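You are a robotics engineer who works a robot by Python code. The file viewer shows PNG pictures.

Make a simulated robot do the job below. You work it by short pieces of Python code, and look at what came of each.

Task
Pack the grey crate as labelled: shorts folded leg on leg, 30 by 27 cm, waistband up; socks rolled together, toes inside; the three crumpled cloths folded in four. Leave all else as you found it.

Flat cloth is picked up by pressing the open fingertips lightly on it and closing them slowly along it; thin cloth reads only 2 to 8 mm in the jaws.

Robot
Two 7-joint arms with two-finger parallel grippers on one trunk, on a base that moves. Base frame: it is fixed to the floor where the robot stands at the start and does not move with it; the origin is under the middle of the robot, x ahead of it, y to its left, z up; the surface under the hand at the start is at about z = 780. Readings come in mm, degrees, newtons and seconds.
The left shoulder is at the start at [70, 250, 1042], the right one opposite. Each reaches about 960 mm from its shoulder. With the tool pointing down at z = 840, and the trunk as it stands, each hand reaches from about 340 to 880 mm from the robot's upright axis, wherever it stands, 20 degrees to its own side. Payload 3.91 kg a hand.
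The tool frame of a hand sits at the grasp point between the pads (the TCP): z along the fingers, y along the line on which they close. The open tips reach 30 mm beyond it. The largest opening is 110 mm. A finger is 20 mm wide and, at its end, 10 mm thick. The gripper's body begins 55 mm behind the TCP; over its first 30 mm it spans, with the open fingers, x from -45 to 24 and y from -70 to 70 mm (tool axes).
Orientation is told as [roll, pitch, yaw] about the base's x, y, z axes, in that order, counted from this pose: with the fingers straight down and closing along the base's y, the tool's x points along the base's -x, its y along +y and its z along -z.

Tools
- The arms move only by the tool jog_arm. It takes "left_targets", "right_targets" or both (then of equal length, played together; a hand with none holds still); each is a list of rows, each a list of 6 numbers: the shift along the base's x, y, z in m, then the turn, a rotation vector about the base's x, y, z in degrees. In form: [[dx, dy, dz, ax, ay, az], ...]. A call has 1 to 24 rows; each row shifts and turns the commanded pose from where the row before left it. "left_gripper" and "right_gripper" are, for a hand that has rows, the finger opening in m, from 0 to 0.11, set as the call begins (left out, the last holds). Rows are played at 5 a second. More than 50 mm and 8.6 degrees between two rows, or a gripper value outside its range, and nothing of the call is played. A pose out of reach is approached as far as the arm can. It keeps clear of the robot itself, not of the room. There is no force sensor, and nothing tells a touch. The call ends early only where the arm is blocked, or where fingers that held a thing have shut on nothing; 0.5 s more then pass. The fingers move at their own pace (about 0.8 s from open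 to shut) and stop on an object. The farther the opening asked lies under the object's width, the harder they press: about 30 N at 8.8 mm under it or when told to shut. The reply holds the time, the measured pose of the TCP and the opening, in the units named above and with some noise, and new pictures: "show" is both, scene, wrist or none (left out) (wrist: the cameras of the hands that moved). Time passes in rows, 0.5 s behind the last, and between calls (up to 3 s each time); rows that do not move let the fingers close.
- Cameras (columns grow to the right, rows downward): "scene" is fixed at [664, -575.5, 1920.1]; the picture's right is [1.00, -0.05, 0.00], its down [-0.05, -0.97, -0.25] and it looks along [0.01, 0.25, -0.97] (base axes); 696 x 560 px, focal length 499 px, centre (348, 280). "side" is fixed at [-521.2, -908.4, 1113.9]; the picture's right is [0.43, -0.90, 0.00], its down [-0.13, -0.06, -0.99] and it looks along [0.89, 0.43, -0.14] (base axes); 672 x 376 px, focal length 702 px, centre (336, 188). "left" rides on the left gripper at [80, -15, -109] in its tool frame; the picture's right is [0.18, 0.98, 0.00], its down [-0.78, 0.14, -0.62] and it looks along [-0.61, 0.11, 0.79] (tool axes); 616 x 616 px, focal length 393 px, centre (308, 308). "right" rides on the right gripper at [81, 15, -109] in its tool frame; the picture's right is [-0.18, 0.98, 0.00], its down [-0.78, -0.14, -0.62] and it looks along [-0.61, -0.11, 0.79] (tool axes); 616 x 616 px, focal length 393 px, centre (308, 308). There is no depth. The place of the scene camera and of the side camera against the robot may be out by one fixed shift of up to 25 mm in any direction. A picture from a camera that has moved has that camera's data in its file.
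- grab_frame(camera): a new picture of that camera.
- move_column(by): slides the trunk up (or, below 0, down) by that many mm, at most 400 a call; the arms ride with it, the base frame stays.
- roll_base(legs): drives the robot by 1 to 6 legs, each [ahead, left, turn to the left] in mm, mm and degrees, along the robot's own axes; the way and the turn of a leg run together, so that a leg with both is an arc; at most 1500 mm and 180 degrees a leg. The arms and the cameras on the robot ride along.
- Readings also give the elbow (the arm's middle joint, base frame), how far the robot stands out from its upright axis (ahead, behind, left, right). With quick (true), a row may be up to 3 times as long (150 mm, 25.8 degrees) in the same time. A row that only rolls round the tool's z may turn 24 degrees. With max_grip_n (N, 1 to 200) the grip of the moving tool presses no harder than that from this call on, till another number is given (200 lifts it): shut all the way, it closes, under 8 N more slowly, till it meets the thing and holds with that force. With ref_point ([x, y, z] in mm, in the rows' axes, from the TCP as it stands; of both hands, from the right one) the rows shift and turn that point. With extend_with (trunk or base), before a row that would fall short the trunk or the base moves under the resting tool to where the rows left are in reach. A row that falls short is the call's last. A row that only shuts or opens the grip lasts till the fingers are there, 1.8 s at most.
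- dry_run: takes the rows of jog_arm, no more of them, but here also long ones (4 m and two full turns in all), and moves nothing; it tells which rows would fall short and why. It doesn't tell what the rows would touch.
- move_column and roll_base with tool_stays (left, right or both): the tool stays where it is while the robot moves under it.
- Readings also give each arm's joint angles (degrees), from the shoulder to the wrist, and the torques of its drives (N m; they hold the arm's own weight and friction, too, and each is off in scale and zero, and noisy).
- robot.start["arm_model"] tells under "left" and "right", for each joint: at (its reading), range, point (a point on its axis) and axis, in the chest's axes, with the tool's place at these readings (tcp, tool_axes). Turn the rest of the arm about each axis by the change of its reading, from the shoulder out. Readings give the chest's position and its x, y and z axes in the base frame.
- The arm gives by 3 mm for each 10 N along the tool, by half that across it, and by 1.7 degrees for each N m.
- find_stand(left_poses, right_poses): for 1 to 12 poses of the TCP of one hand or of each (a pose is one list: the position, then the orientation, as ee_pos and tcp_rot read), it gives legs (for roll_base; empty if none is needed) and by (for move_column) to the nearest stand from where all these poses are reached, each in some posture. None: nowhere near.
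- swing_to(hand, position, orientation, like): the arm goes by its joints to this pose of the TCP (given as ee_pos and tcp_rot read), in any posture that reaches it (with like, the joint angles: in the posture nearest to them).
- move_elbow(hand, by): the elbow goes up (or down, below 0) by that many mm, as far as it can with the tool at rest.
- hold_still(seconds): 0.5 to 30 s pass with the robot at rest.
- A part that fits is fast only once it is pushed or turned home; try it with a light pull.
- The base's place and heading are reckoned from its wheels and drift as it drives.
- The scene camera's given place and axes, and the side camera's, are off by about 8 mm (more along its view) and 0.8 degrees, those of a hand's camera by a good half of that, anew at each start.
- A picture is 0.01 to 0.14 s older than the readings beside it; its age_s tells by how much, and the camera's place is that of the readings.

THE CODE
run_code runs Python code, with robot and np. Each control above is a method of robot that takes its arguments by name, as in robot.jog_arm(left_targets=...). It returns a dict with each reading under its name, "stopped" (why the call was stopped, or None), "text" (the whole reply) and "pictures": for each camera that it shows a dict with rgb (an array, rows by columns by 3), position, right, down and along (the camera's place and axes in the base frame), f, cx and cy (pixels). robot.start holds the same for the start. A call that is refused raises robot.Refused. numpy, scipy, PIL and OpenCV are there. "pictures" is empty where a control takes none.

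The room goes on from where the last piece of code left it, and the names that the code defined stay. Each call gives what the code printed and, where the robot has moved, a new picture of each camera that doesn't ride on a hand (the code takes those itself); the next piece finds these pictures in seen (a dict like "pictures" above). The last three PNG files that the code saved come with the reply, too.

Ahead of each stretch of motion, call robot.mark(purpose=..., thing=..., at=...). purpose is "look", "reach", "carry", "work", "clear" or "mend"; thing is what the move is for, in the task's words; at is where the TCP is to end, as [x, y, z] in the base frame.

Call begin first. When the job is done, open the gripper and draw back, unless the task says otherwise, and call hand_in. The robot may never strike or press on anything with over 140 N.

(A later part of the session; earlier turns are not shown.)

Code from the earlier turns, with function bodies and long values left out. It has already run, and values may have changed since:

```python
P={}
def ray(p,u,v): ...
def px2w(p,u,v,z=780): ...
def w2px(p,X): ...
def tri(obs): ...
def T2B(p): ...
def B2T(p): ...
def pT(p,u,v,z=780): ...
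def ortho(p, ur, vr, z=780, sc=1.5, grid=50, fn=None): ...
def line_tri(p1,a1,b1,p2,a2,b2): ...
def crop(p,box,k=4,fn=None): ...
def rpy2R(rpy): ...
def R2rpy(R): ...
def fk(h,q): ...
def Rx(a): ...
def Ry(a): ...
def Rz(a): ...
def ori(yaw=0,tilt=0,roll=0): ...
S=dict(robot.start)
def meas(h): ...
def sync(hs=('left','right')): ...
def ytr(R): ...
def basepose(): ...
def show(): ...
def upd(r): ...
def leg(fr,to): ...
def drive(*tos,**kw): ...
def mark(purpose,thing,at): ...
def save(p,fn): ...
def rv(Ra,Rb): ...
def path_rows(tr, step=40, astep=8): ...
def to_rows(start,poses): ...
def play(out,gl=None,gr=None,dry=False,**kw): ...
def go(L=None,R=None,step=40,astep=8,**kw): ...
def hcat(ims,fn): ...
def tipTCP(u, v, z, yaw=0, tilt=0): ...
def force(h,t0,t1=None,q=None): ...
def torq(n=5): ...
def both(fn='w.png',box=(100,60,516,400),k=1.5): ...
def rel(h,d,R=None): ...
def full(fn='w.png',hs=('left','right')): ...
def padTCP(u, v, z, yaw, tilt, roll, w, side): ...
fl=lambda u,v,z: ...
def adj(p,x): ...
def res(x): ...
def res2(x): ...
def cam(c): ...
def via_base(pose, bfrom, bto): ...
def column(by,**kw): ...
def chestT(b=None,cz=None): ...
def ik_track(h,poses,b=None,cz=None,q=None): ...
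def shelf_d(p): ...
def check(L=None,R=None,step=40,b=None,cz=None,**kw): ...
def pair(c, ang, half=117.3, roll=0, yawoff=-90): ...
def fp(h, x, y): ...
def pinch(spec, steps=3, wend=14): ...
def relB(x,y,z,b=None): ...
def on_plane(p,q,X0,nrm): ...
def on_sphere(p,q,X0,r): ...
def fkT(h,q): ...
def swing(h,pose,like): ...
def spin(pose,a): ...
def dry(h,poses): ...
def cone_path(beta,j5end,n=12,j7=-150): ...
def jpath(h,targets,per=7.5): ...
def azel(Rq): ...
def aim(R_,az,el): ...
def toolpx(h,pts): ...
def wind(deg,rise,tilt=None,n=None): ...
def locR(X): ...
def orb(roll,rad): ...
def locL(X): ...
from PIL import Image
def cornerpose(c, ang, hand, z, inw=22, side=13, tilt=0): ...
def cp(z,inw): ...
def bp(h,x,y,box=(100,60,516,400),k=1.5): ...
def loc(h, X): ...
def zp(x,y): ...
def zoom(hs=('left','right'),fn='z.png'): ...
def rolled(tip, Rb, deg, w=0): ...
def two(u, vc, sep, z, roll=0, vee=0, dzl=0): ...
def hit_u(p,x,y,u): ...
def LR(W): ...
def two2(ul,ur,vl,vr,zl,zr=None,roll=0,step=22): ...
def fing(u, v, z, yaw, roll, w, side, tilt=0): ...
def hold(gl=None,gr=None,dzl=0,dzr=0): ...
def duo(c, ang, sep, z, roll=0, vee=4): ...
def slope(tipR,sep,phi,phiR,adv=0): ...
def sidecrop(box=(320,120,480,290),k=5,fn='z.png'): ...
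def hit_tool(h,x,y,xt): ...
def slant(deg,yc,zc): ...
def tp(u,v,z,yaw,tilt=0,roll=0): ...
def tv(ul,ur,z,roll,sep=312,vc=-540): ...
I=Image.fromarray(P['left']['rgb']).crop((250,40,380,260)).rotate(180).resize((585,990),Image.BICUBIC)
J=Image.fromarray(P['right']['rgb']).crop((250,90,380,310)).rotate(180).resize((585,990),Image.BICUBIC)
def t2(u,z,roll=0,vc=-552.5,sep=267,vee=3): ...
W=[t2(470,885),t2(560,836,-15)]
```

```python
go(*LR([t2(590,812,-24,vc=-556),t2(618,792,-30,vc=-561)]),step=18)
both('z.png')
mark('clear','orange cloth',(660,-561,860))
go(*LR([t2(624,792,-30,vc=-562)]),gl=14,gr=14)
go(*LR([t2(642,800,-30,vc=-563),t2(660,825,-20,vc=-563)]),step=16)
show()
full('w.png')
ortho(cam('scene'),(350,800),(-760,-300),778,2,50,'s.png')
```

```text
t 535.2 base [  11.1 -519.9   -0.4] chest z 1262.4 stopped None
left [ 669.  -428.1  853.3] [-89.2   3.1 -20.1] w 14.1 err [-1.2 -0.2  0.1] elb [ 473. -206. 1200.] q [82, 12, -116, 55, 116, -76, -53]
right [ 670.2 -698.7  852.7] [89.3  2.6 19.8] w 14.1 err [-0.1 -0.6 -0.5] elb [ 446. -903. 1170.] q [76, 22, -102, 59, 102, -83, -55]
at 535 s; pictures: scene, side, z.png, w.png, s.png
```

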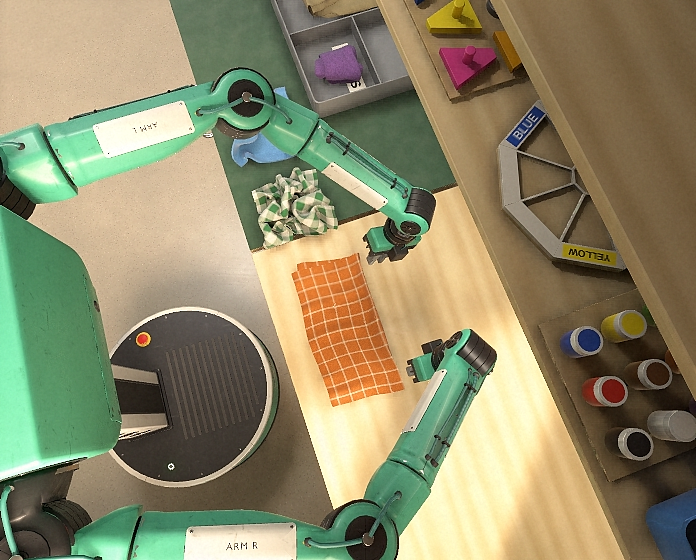

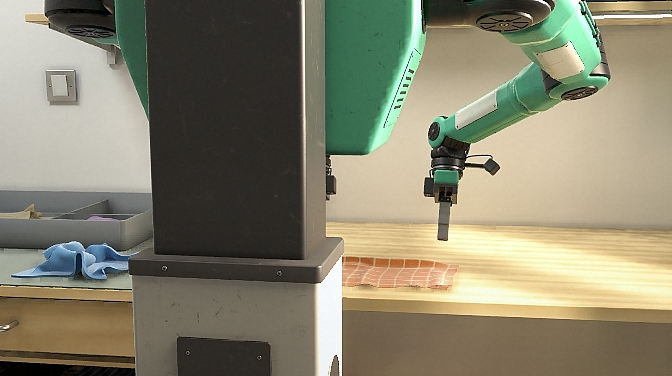

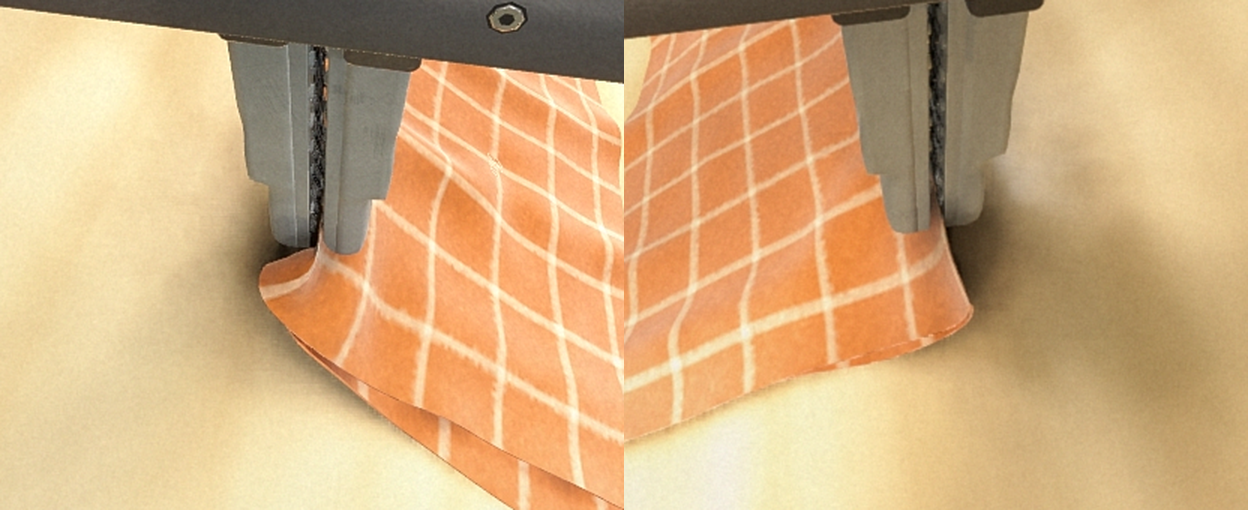

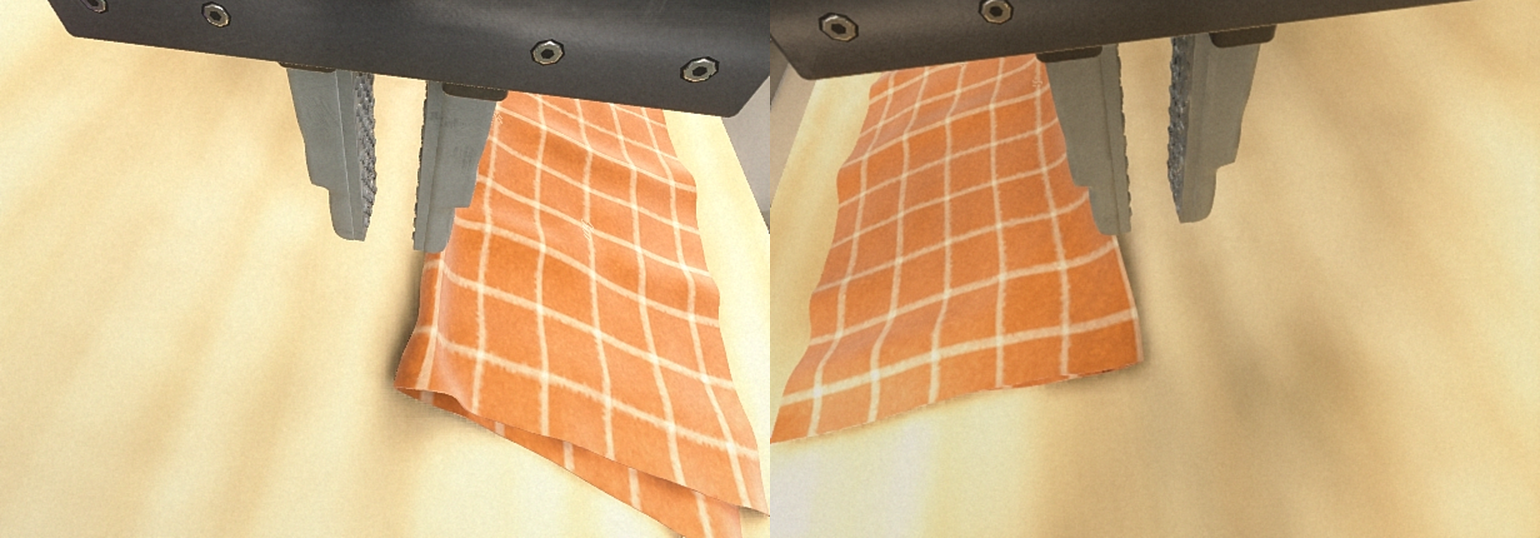

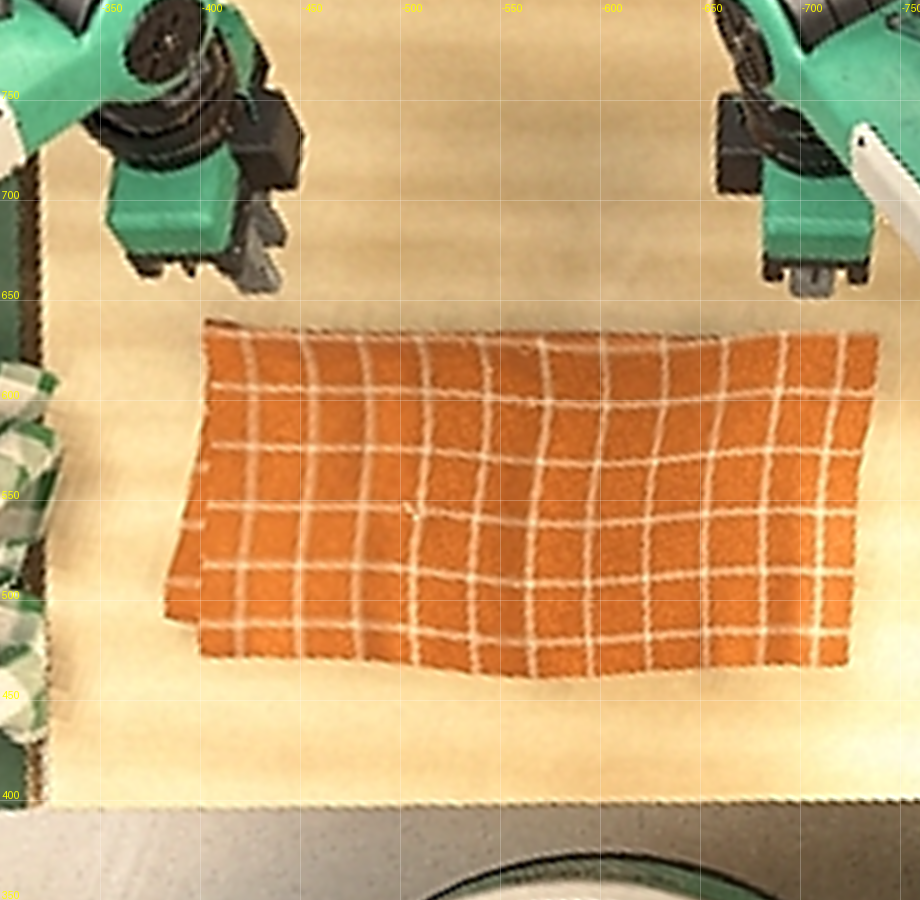

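```python
D=duo((542,-555),-93,100,803,0,5)
Lw=[tp(640,-470,850,-130,3),tp(605,-540,830,-170,5),D[0]]
Rw=[tp(570,-690,850,55,3),tp(495,-600,830,12,5),D[1]]
print(check(Lw,Rw,step=30)['text'])
print(D[0][0],D[1][0])
ortho(cam('scene'),(440,660),(-760,-360),781,3.2,25,'s.png')
```

```text
left n 14 ikerr 0 shelf: elb 265 wr 213 cam 281 | elb vmin -262 zmin 1200 cam zmin 934 end [ 478. -262. 1200.] | lim [82. 27. 29. 55. 50. 41. 56.] q [  82.    4. -117.   72.   96.  -63. -116.]
right n 14 ikerr 0 shelf: elb 316 wr 224 cam 310 | elb vmin -1002 zmin 1133 cam zmin 934 end [ 434. -903. 1133.] | lim [88. 45. 39. 35. 64. 36. 81.] q [  70.   22. -105.  103.   61.  -74.   91.]
dry 14 every row is in reach
every row is in reach
[ 594.5 -557.8  832.9] [ 489.5 -552.2  832.9]
at 535 s; pictures: scene, side, s.png
```

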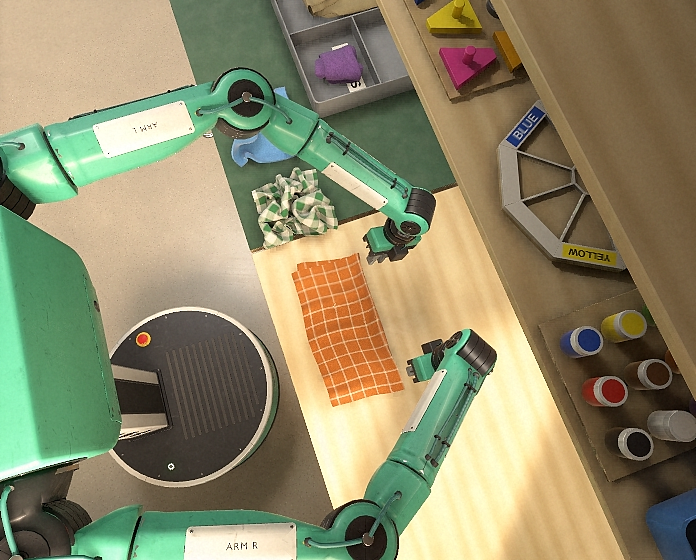

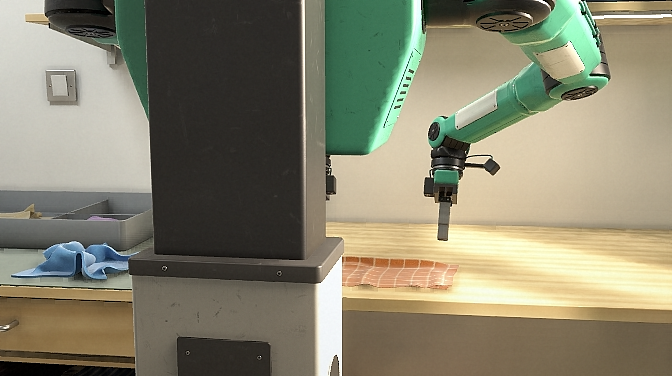

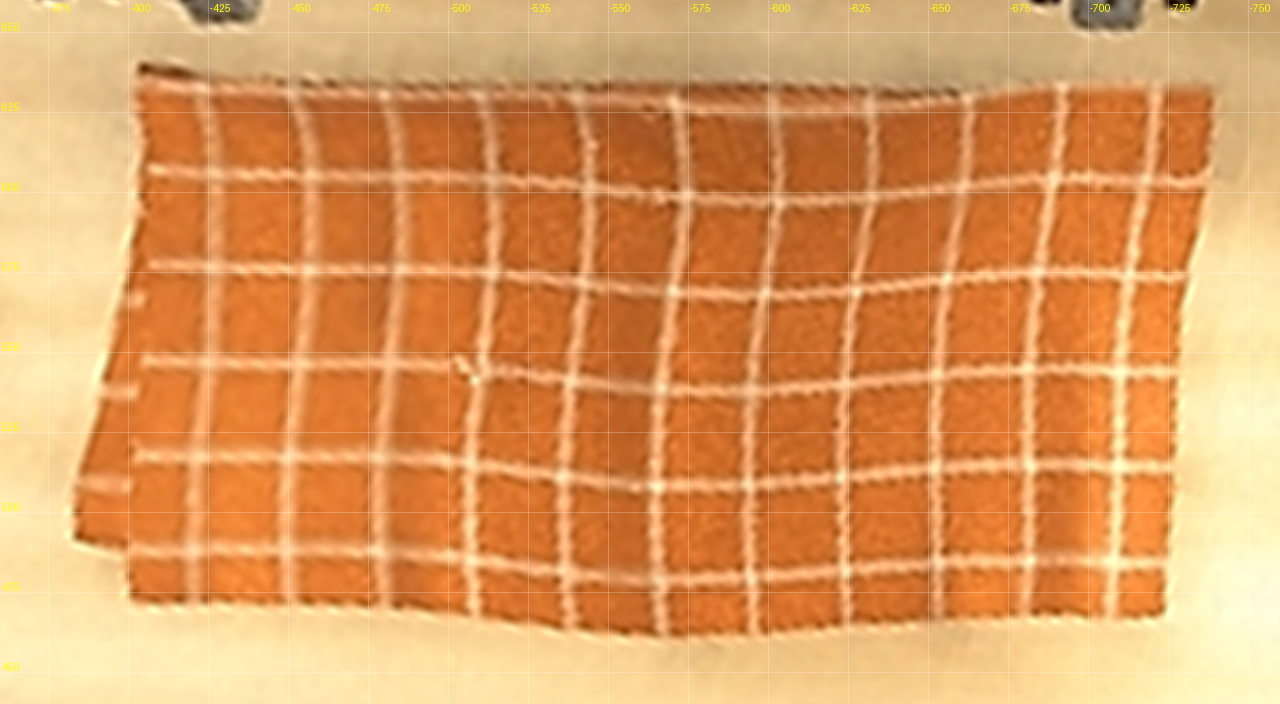

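```python
mark('reach','orange cloth',(542,-555,833))
D=duo((541,-557),-94,102,803,0,5)
Lw=[tp(640,-470,850,-130,3),tp(605,-540,830,-170,5),D[0]]
Rw=[tp(570,-690,850,55,3),tp(495,-600,830,12,5),D[1]]
go(Lw,Rw,step=30,gl=48,gr=48)
show()
full('w.png')
hcat([ortho(P['left'],(440,660),(-670,-450),782,3,25),ortho(P['right'],(440,660),(-670,-450),782,3,25)],'z.png')
```

```text
t 538.5 base [  11.1 -519.9   -0.4] chest z 1261.5 stopped None
left [ 593.6 -560.8  833.3] [175.9   5.1  -0.1] w 48.0 err [-0.9 -0.   0.4] elb [ 479. -263. 1205.] q [83, 4, -118, 73, 97, -63, -116]
right [ 487.8 -553.7  833.3] [-3.9  4.8  0. ] w 48.0 err [ 0.3 -0.4  0.4] elb [ 434. -905. 1133.] q [71, 22, -105, 104, 61, -74, 93]
at 538 s; pictures: scene, side, w.png, z.png
```

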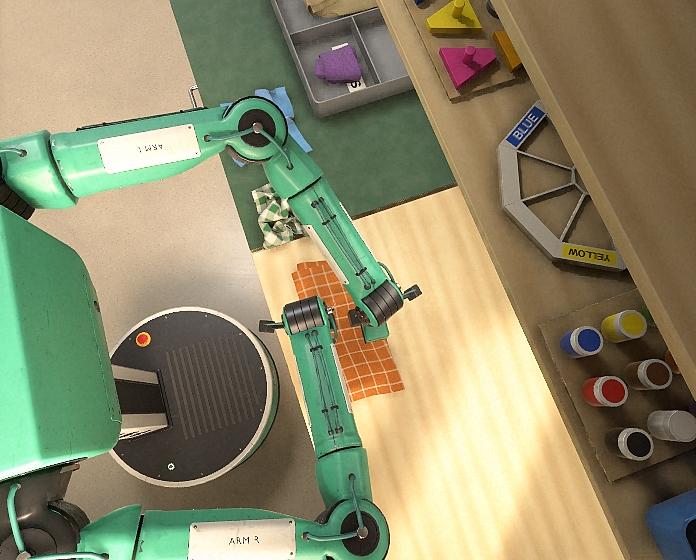

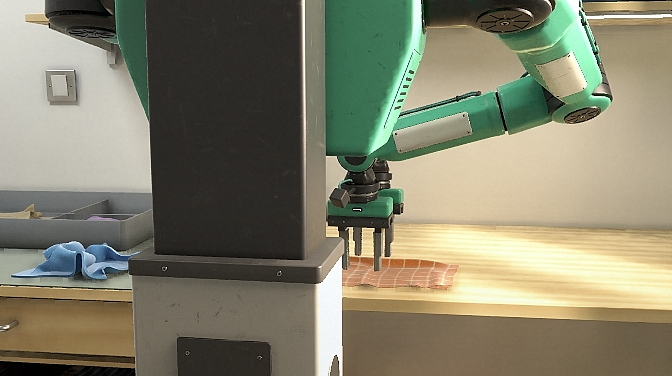

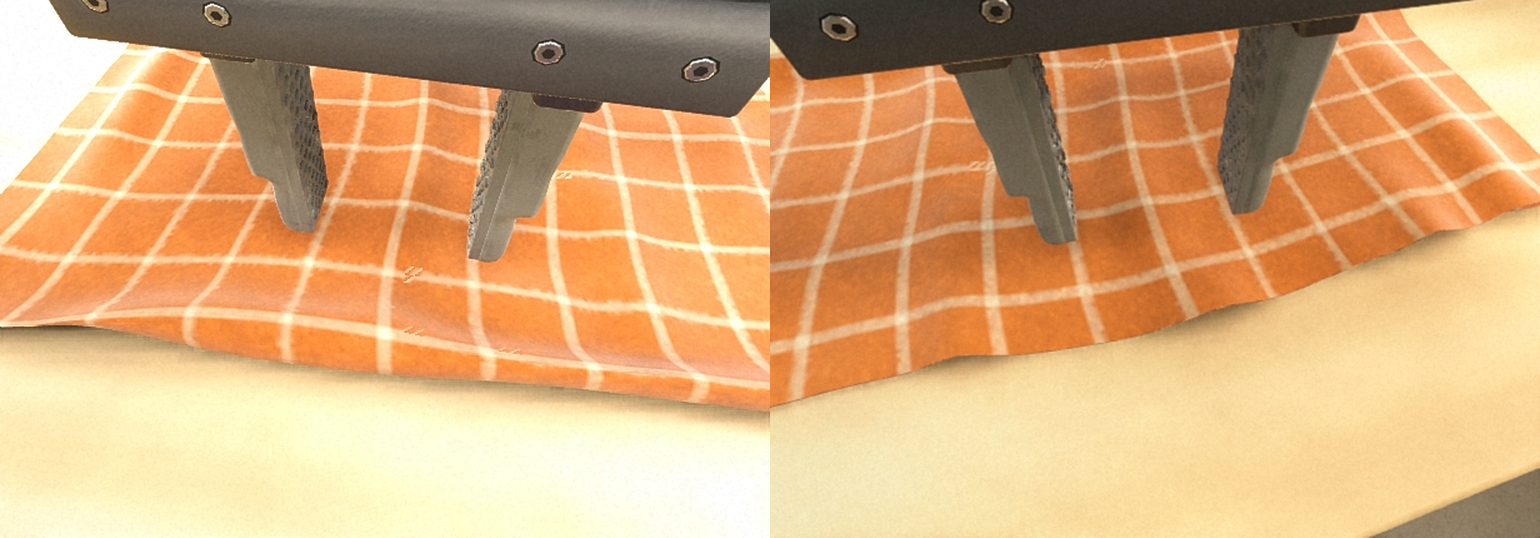

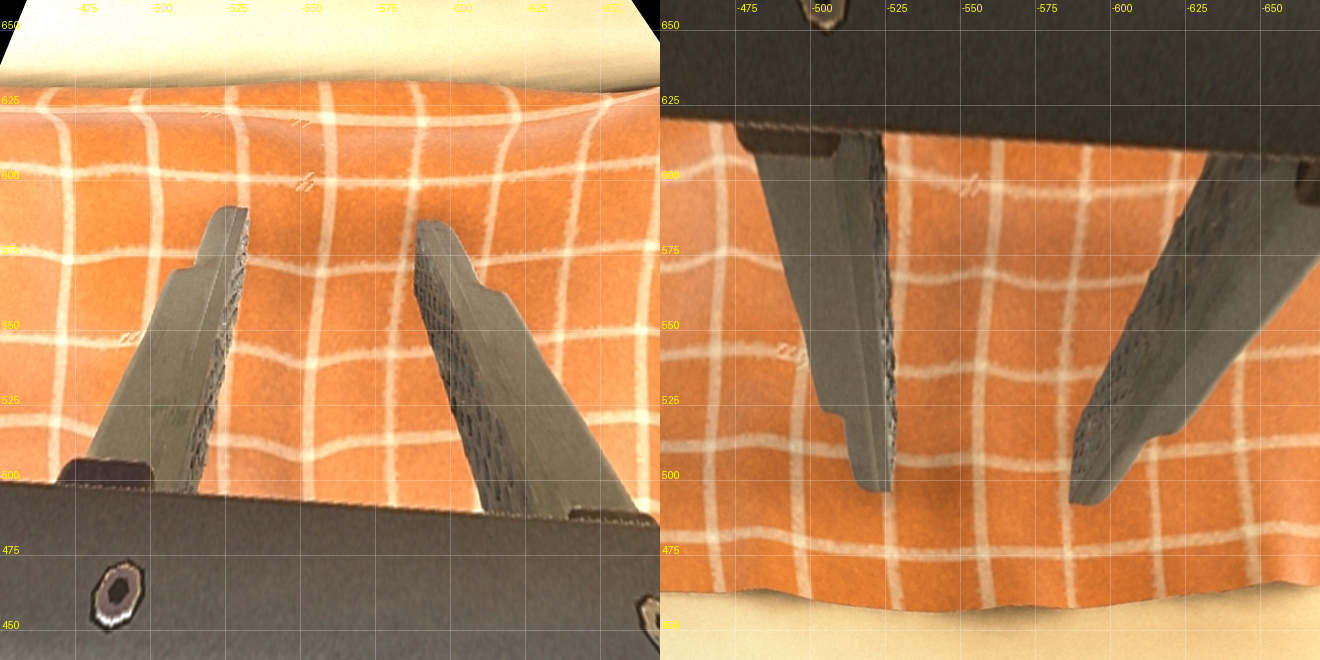

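```python
def pz(u,v,z,yaw,vee=5): return tp(u,v,z,yaw,vee)
go([pz(590,-560.3,788,-184),pz(590,-560.3,778.4,-184)+(8,)],[pz(491,-555.8,788,-1),pz(491,-555.8,779.2,-1)+(8,)],step=15)
show()
both('z.png')
hold(34,34)
both('s.png')
hold(20,20)
show()
both('w.png')
```

```text
t 539.7 base [  11.1 -519.9   -0.4] chest z 1261.8 stopped None
left [ 591.4 -561.2  809.6] [175.8   5.2  -0.2] w 48.2 err [-1.2 -0.7  1.3] elb [ 476. -268. 1187.] q [81, 3, -118, 70, 96, -62, -117]
right [ 488.1 -556.8  811. ] [-1.   4.8  0.2] w 48.0 err [-0.2 -1.   1.9] elb [ 430. -905. 1122.] q [69, 22, -106, 102, 60, -72, 89]
t 541.8 base [  11.1 -519.9   -0.4] chest z 1261.7 stopped None
left [ 591.5 -561.2  809.6] [175.7   5.2  -0.2] w 19.5 err [-1.1 -0.7  1.3] elb [ 476. -268. 1187.] q [81, 3, -118, 70, 95, -62, -117]
right [ 488.4 -555.9  811. ] [-0.7  4.9  0.1] w 19.4 err [ 0.  -0.2  1.9] elb [ 430. -904. 1122.] q [69, 22, -106, 102, 60, -72, 89]
at 542 s; pictures: scene, side, z.png, s.png, w.png
```

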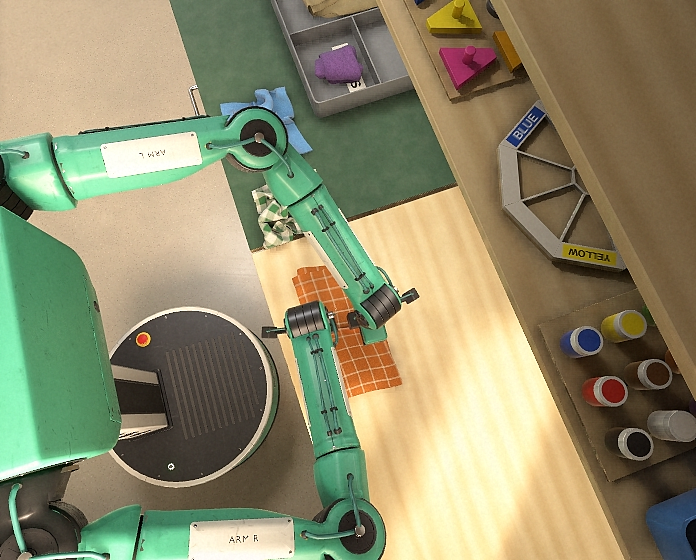

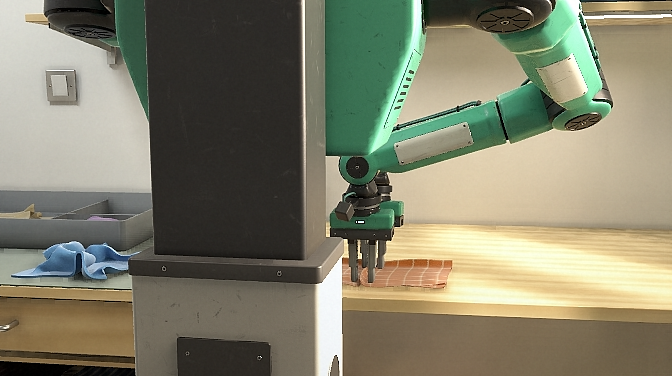

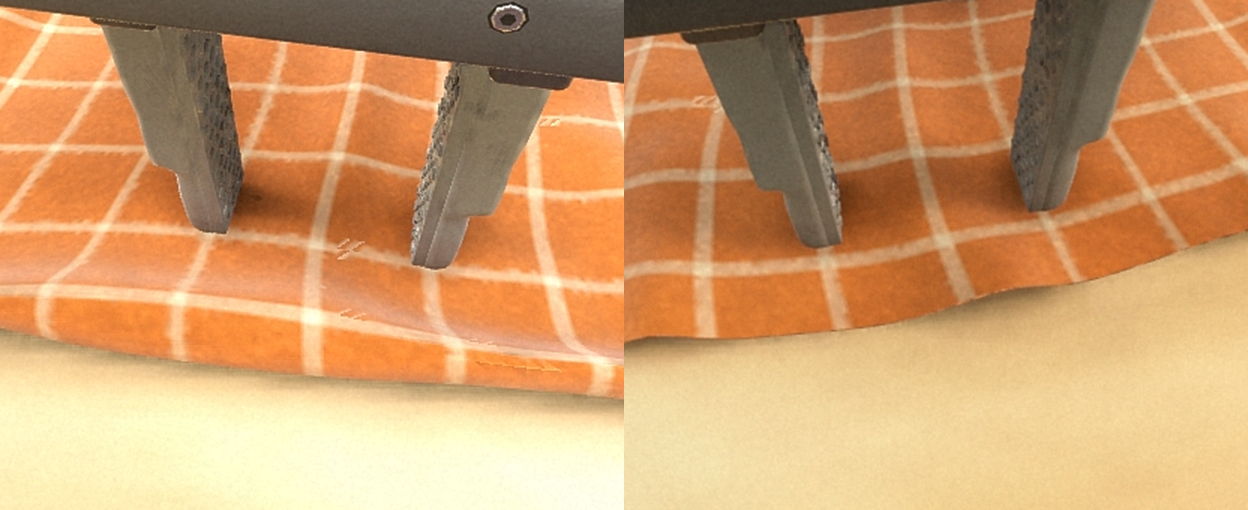

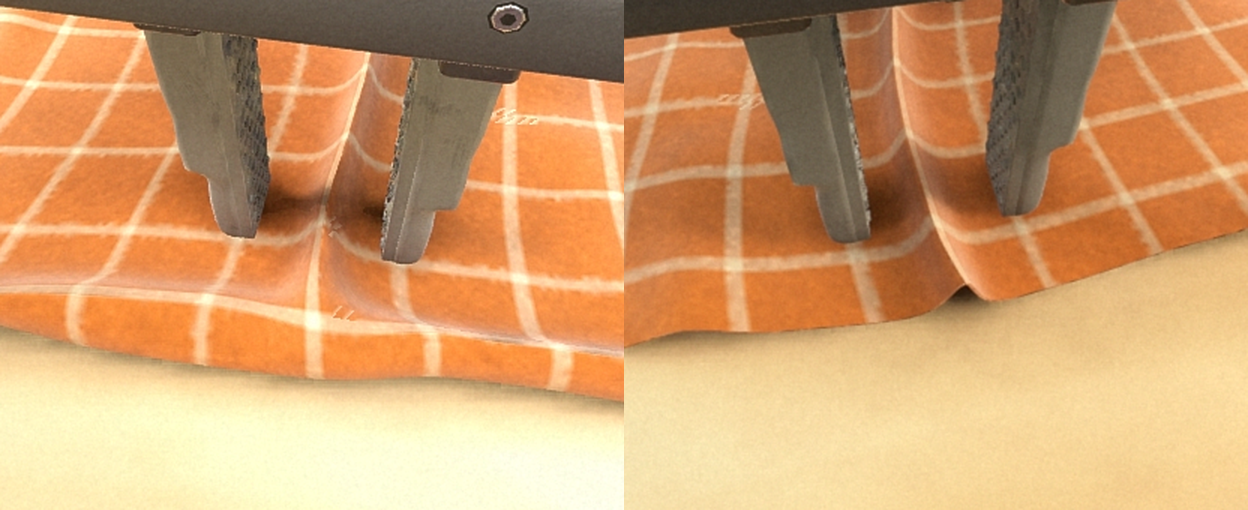

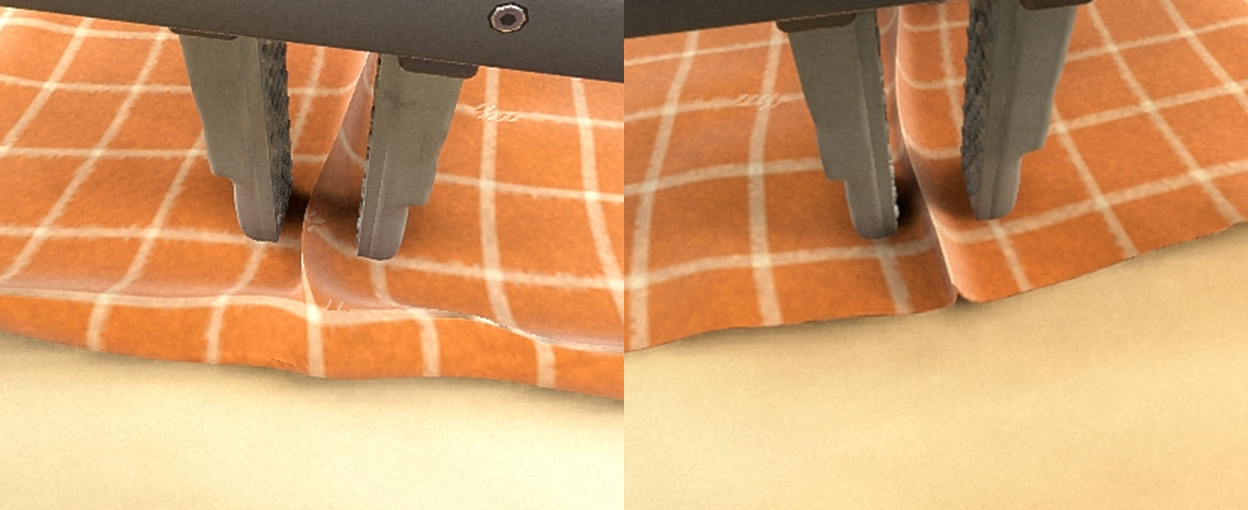

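```python
hold(0,0)
show()
both('w.png')
```

```text
t 547.0 base [  11.1 -519.9   -0.4] chest z 1261.7 stopped None
left [ 591.6 -560.8  809.5] [175.7   5.2  -0.2] w 1.9 err [-1.  -0.3  1.2] elb [ 476. -268. 1187.] q [80, 3, -118, 70, 95, -62, -117]
right [ 488.4 -555.7  811. ] [-0.6  4.7 -0.3] w 1.9 err [0.1 0.  1.9] elb [ 430. -903. 1122.] q [69, 22, -106, 102, 60, -73, 89]
at 547 s; pictures: scene, side, w.png
```

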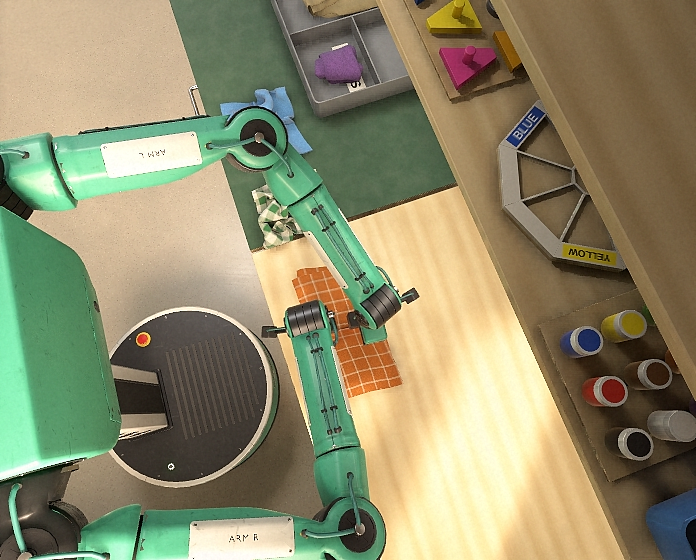

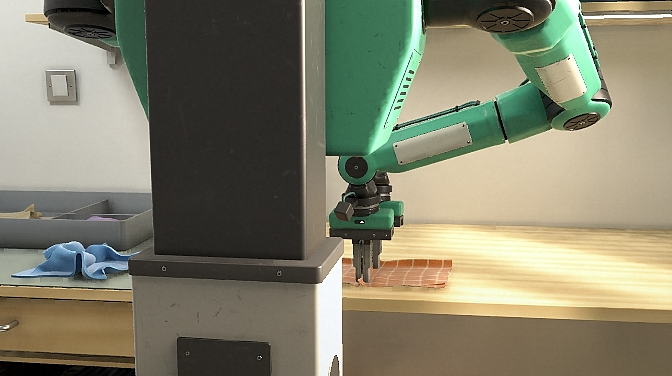

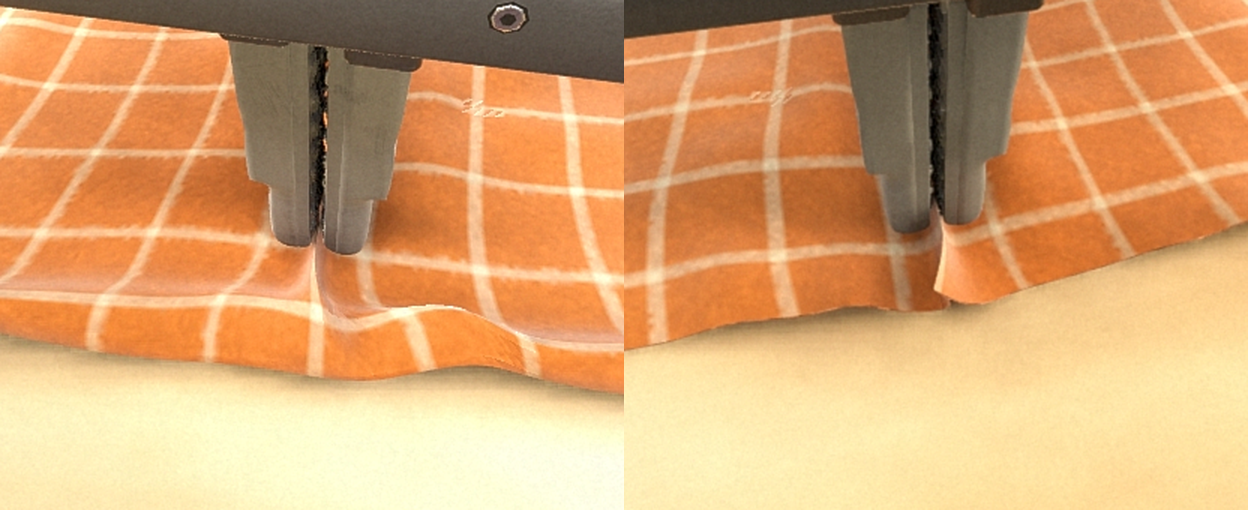

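```python
mark('work','orange cloth',(540,-558,835))
go([rel('left',(0,0,26))],[rel('right',(0,0,26))],step=10)
show()
both('w.png',box=(100,20,516,360))
sidecrop((330,220,470,310),7,'z.png')
```

```text
t 548.1 base [  11.1 -519.9   -0.4] chest z 1262.5 stopped None
left [ 591.6 -560.5  835.3] [175.7   5.2  -0.2] w 1.9 err [-1. -0.  1.] elb [ 479. -263. 1206.] q [83, 4, -118, 73, 97, -63, -116]
right [ 488.5 -555.9  835.1] [-0.6  4.7 -0.4] w 1.9 err [ 0.1 -0.1  0. ] elb [ 435. -906. 1137.] q [71, 22, -105, 105, 62, -74, 90]
at 548 s; pictures: scene, side, w.png, z.png
```

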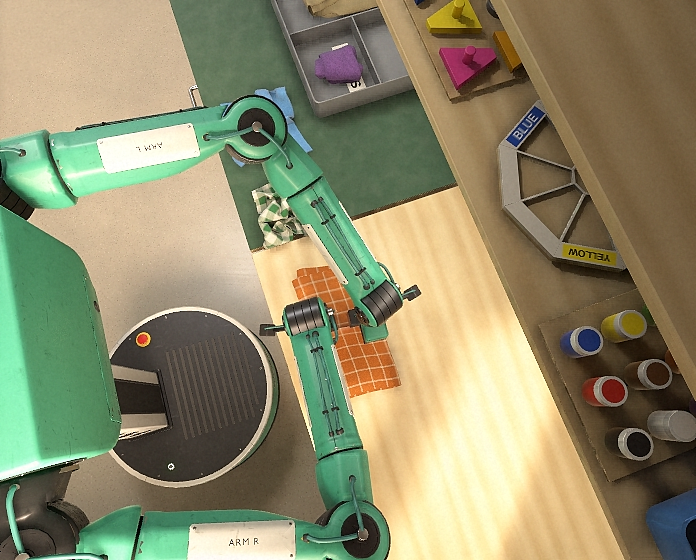

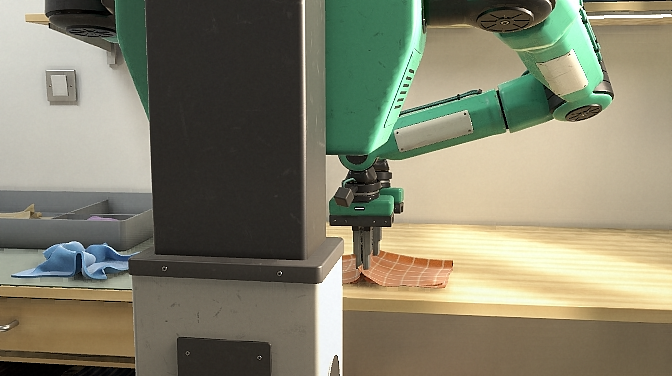

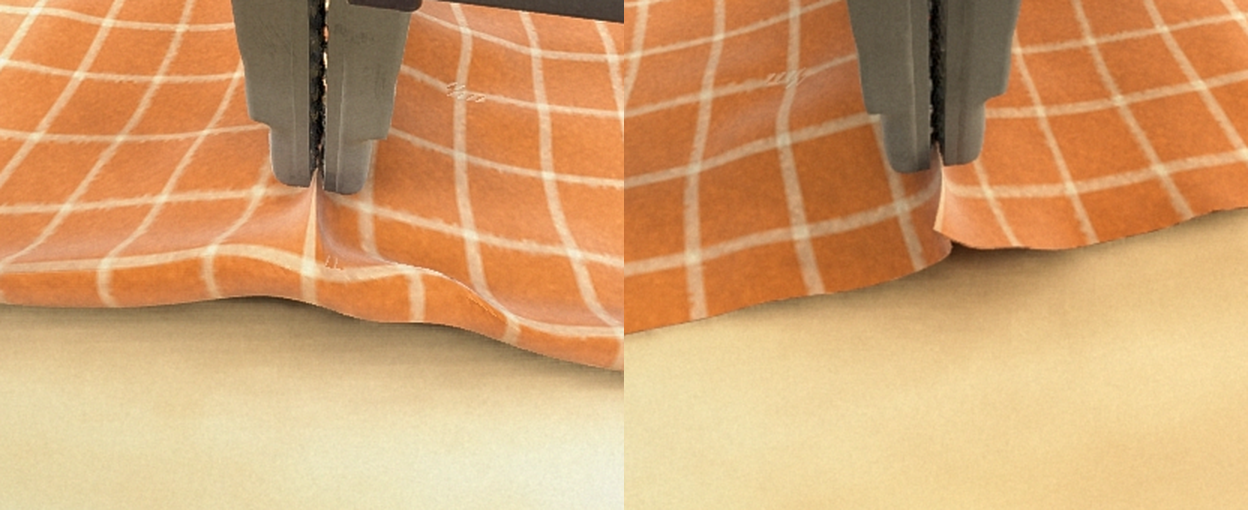

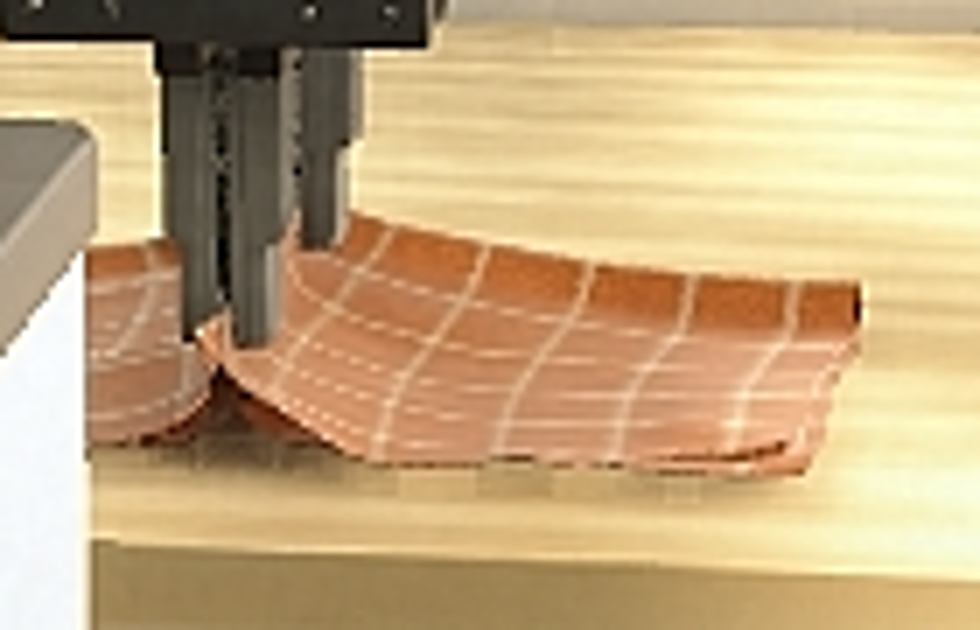

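```python
def avg(c,n=8): return np.mean([cam(c)['rgb'].astype(float) for _ in range(n)],0)
A=avg('side',8)
B=(255*(A/255)**0.55).astype(np.uint8)
I=Image.fromarray(B).crop((340,255,400,295)).resize((1200,800),Image.BICUBIC);I.save('z.png')
A=avg('right',4);B=(255*(A/255)**0.6).astype(np.uint8)
Image.fromarray(B).crop((240,150,380,250)).rotate(180).resize((1120,800),Image.BICUBIC).save('w.png')
show()
```

```text
t 548.1 base [  11.1 -519.9   -0.4] chest z 1262.5 stopped None
left [ 591.6 -560.5  835.3] [175.7   5.2  -0.2] w 1.9 err [-1. -0.  1.] elb [ 479. -263. 1206.] q [83, 4, -118, 73, 97, -63, -116]
right [ 488.5 -555.9  835.1] [-0.6  4.7 -0.4] w 1.9 err [ 0.1 -0.1  0. ] elb [ 435. -906. 1137.] q [71, 22, -105, 105, 62, -74, 90]
at 548 s; pictures: z.png, w.png
```

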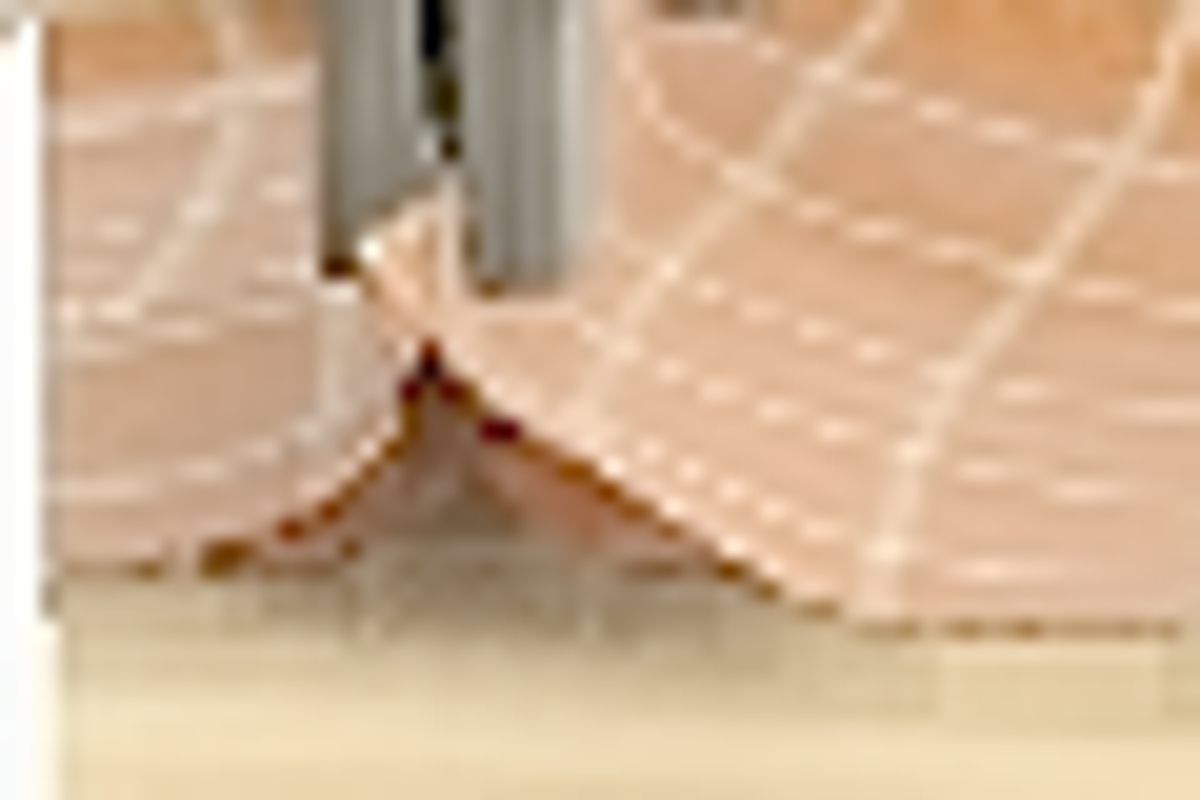

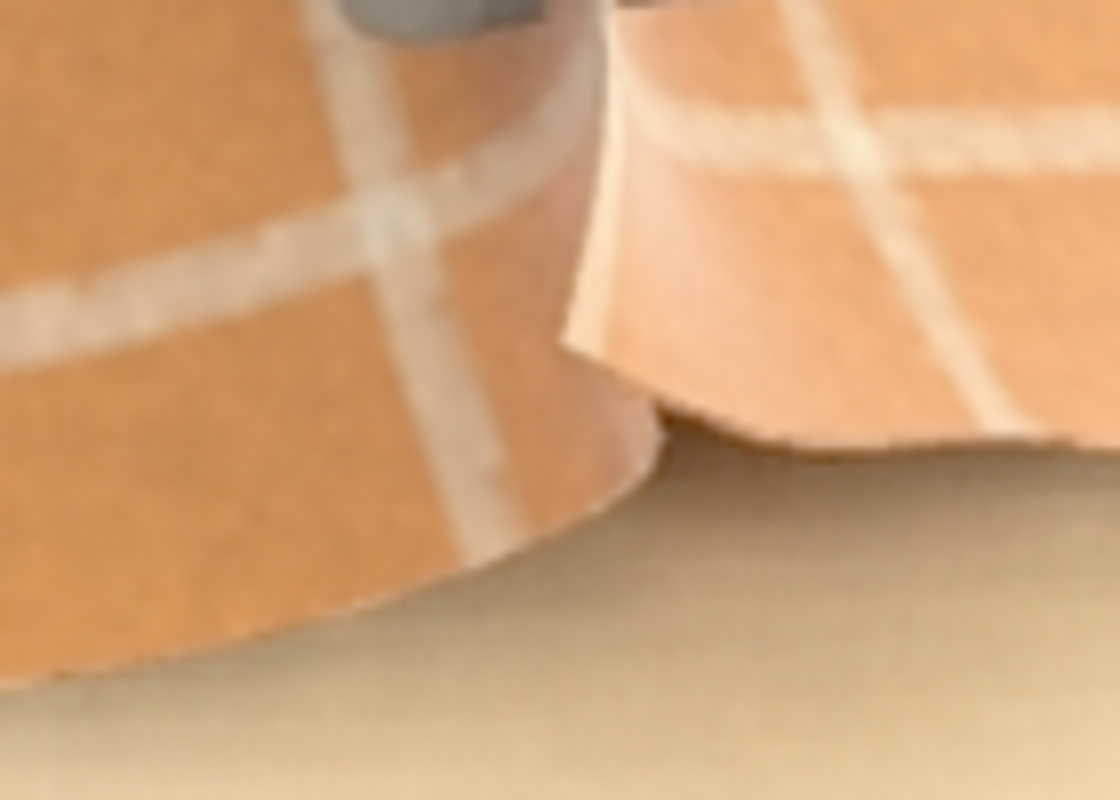

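```python
mark('mend','orange cloth',(540,-558,808))
hold(46,46,-4,-4)
both('z.png',box=(100,20,516,360))
go([pz(590,-560.3,788,-184),pz(590,-560.3,778.4,-184)+(8,)],[pz(491,-555.8,788,-1),pz(491,-555.8,779.6,-1)+(8,)],step=12)
both('s.png')
hold(32,32)
hold(20,20)
show()
both('w.png')
```

```text
t 556.3 base [  11.1 -519.9   -0.4] chest z 1262.7 stopped None
left [ 591.7 -560.9  809.5] [175.8   5.3  -0.3] w 18.2 err [-0.9 -0.4  1.2] elb [ 476. -269. 1186.] q [80, 3, -118, 70, 95, -62, -117]
right [ 488.1 -556.6  811.2] [-0.8  4.9  0.1] w 20.2 err [-0.3 -0.8  1.7] elb [ 430. -905. 1122.] q [69, 22, -106, 102, 59, -72, 89]
at 556 s; pictures: scene, side, z.png, s.png, w.png
```

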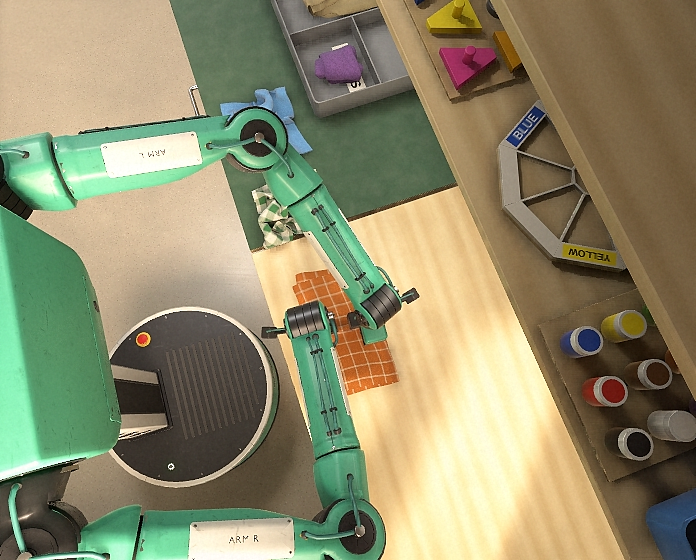

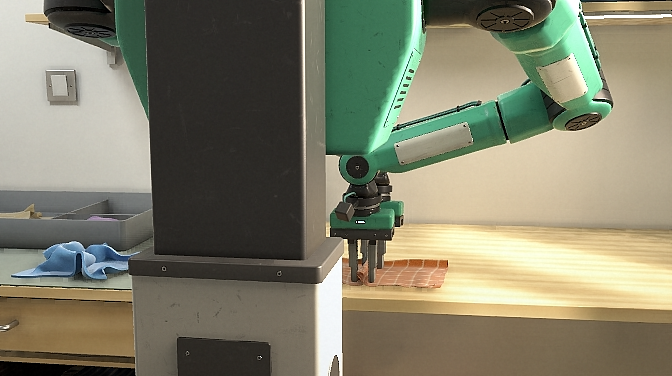

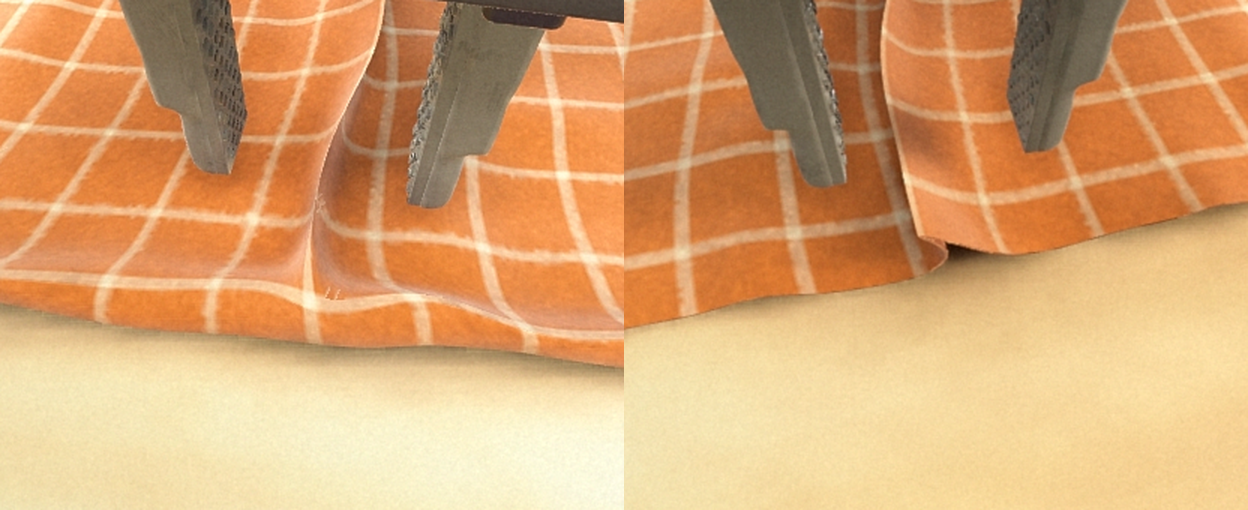

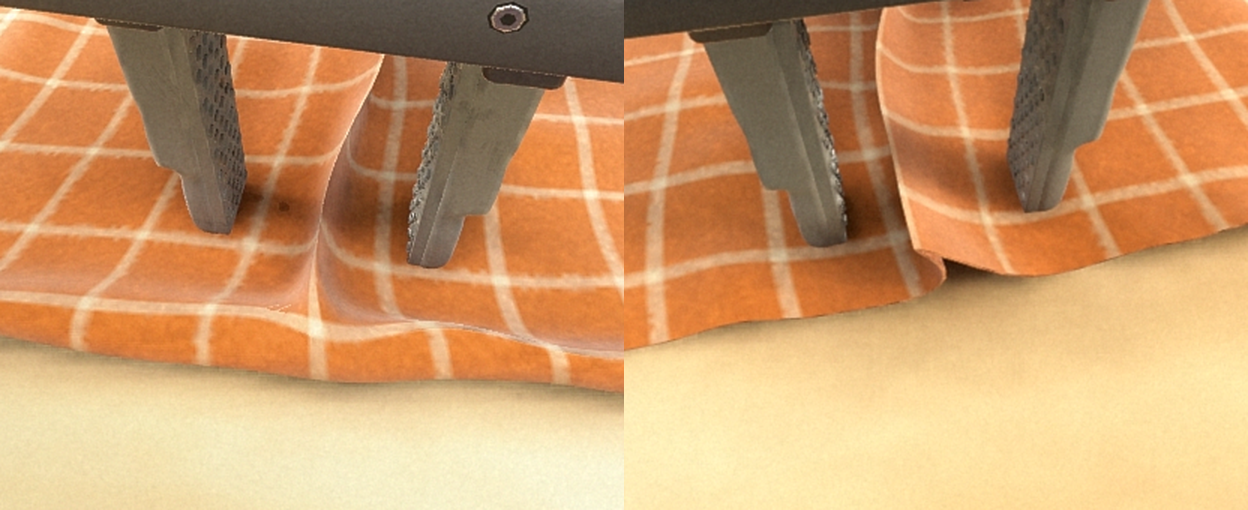

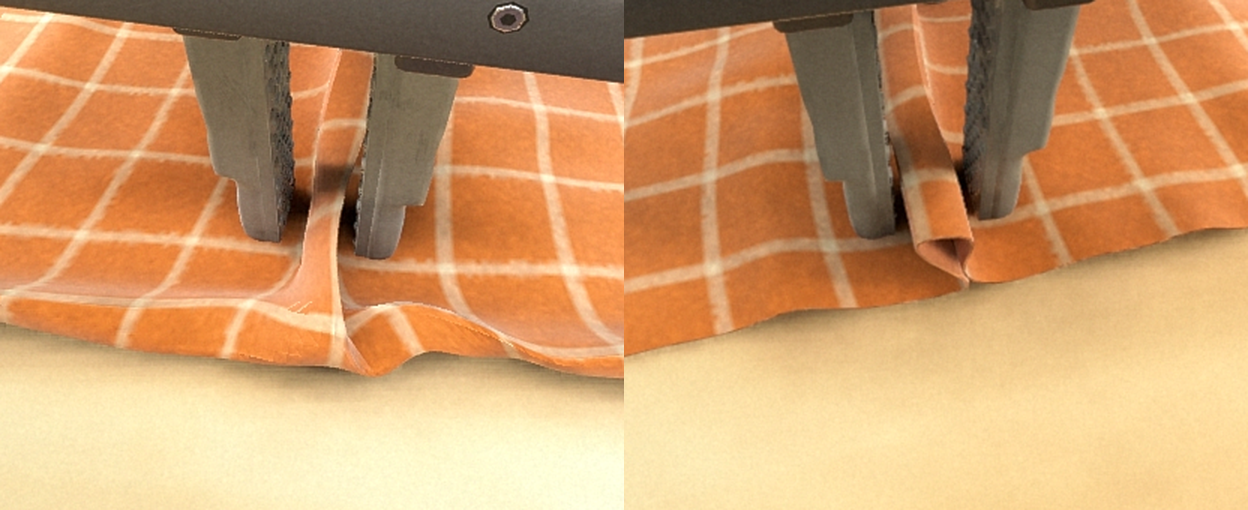

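```python
RL=ori(-184,5);RR=ori(-1,5)
def rp(deg,w,dz=0): return [rolled((590,-560.3,778.4+dz),RL,-deg,w)],[rolled((491,-555.8,779.6+dz),RR,deg,w)]
go(*rp(7,20,1.0))
both('s.png')
go(*rp(7,13,1.0),gl=13,gr=13)
show()
zoom(fn='w.png')
```

```text
t 562.3 base [  11.1 -519.9   -0.4] chest z 1263.2 stopped None
left [ 592.3 -556.6  811. ] [175.6   5.4   6.7] w 13.1 err [-0.5  0.3  1.1] elb [ 474. -241. 1182.] q [80, 7, -116, 73, 96, -57, -120]
right [ 488.6 -552.4  812.9] [-1.   5.1 -7. ] w 13.1 err [ 0.1 -0.3  1.8] elb [ 440. -878. 1125.] q [70, 18, -107, 100, 61, -79, 91]
at 562 s; pictures: scene, side, s.png, w.png
```

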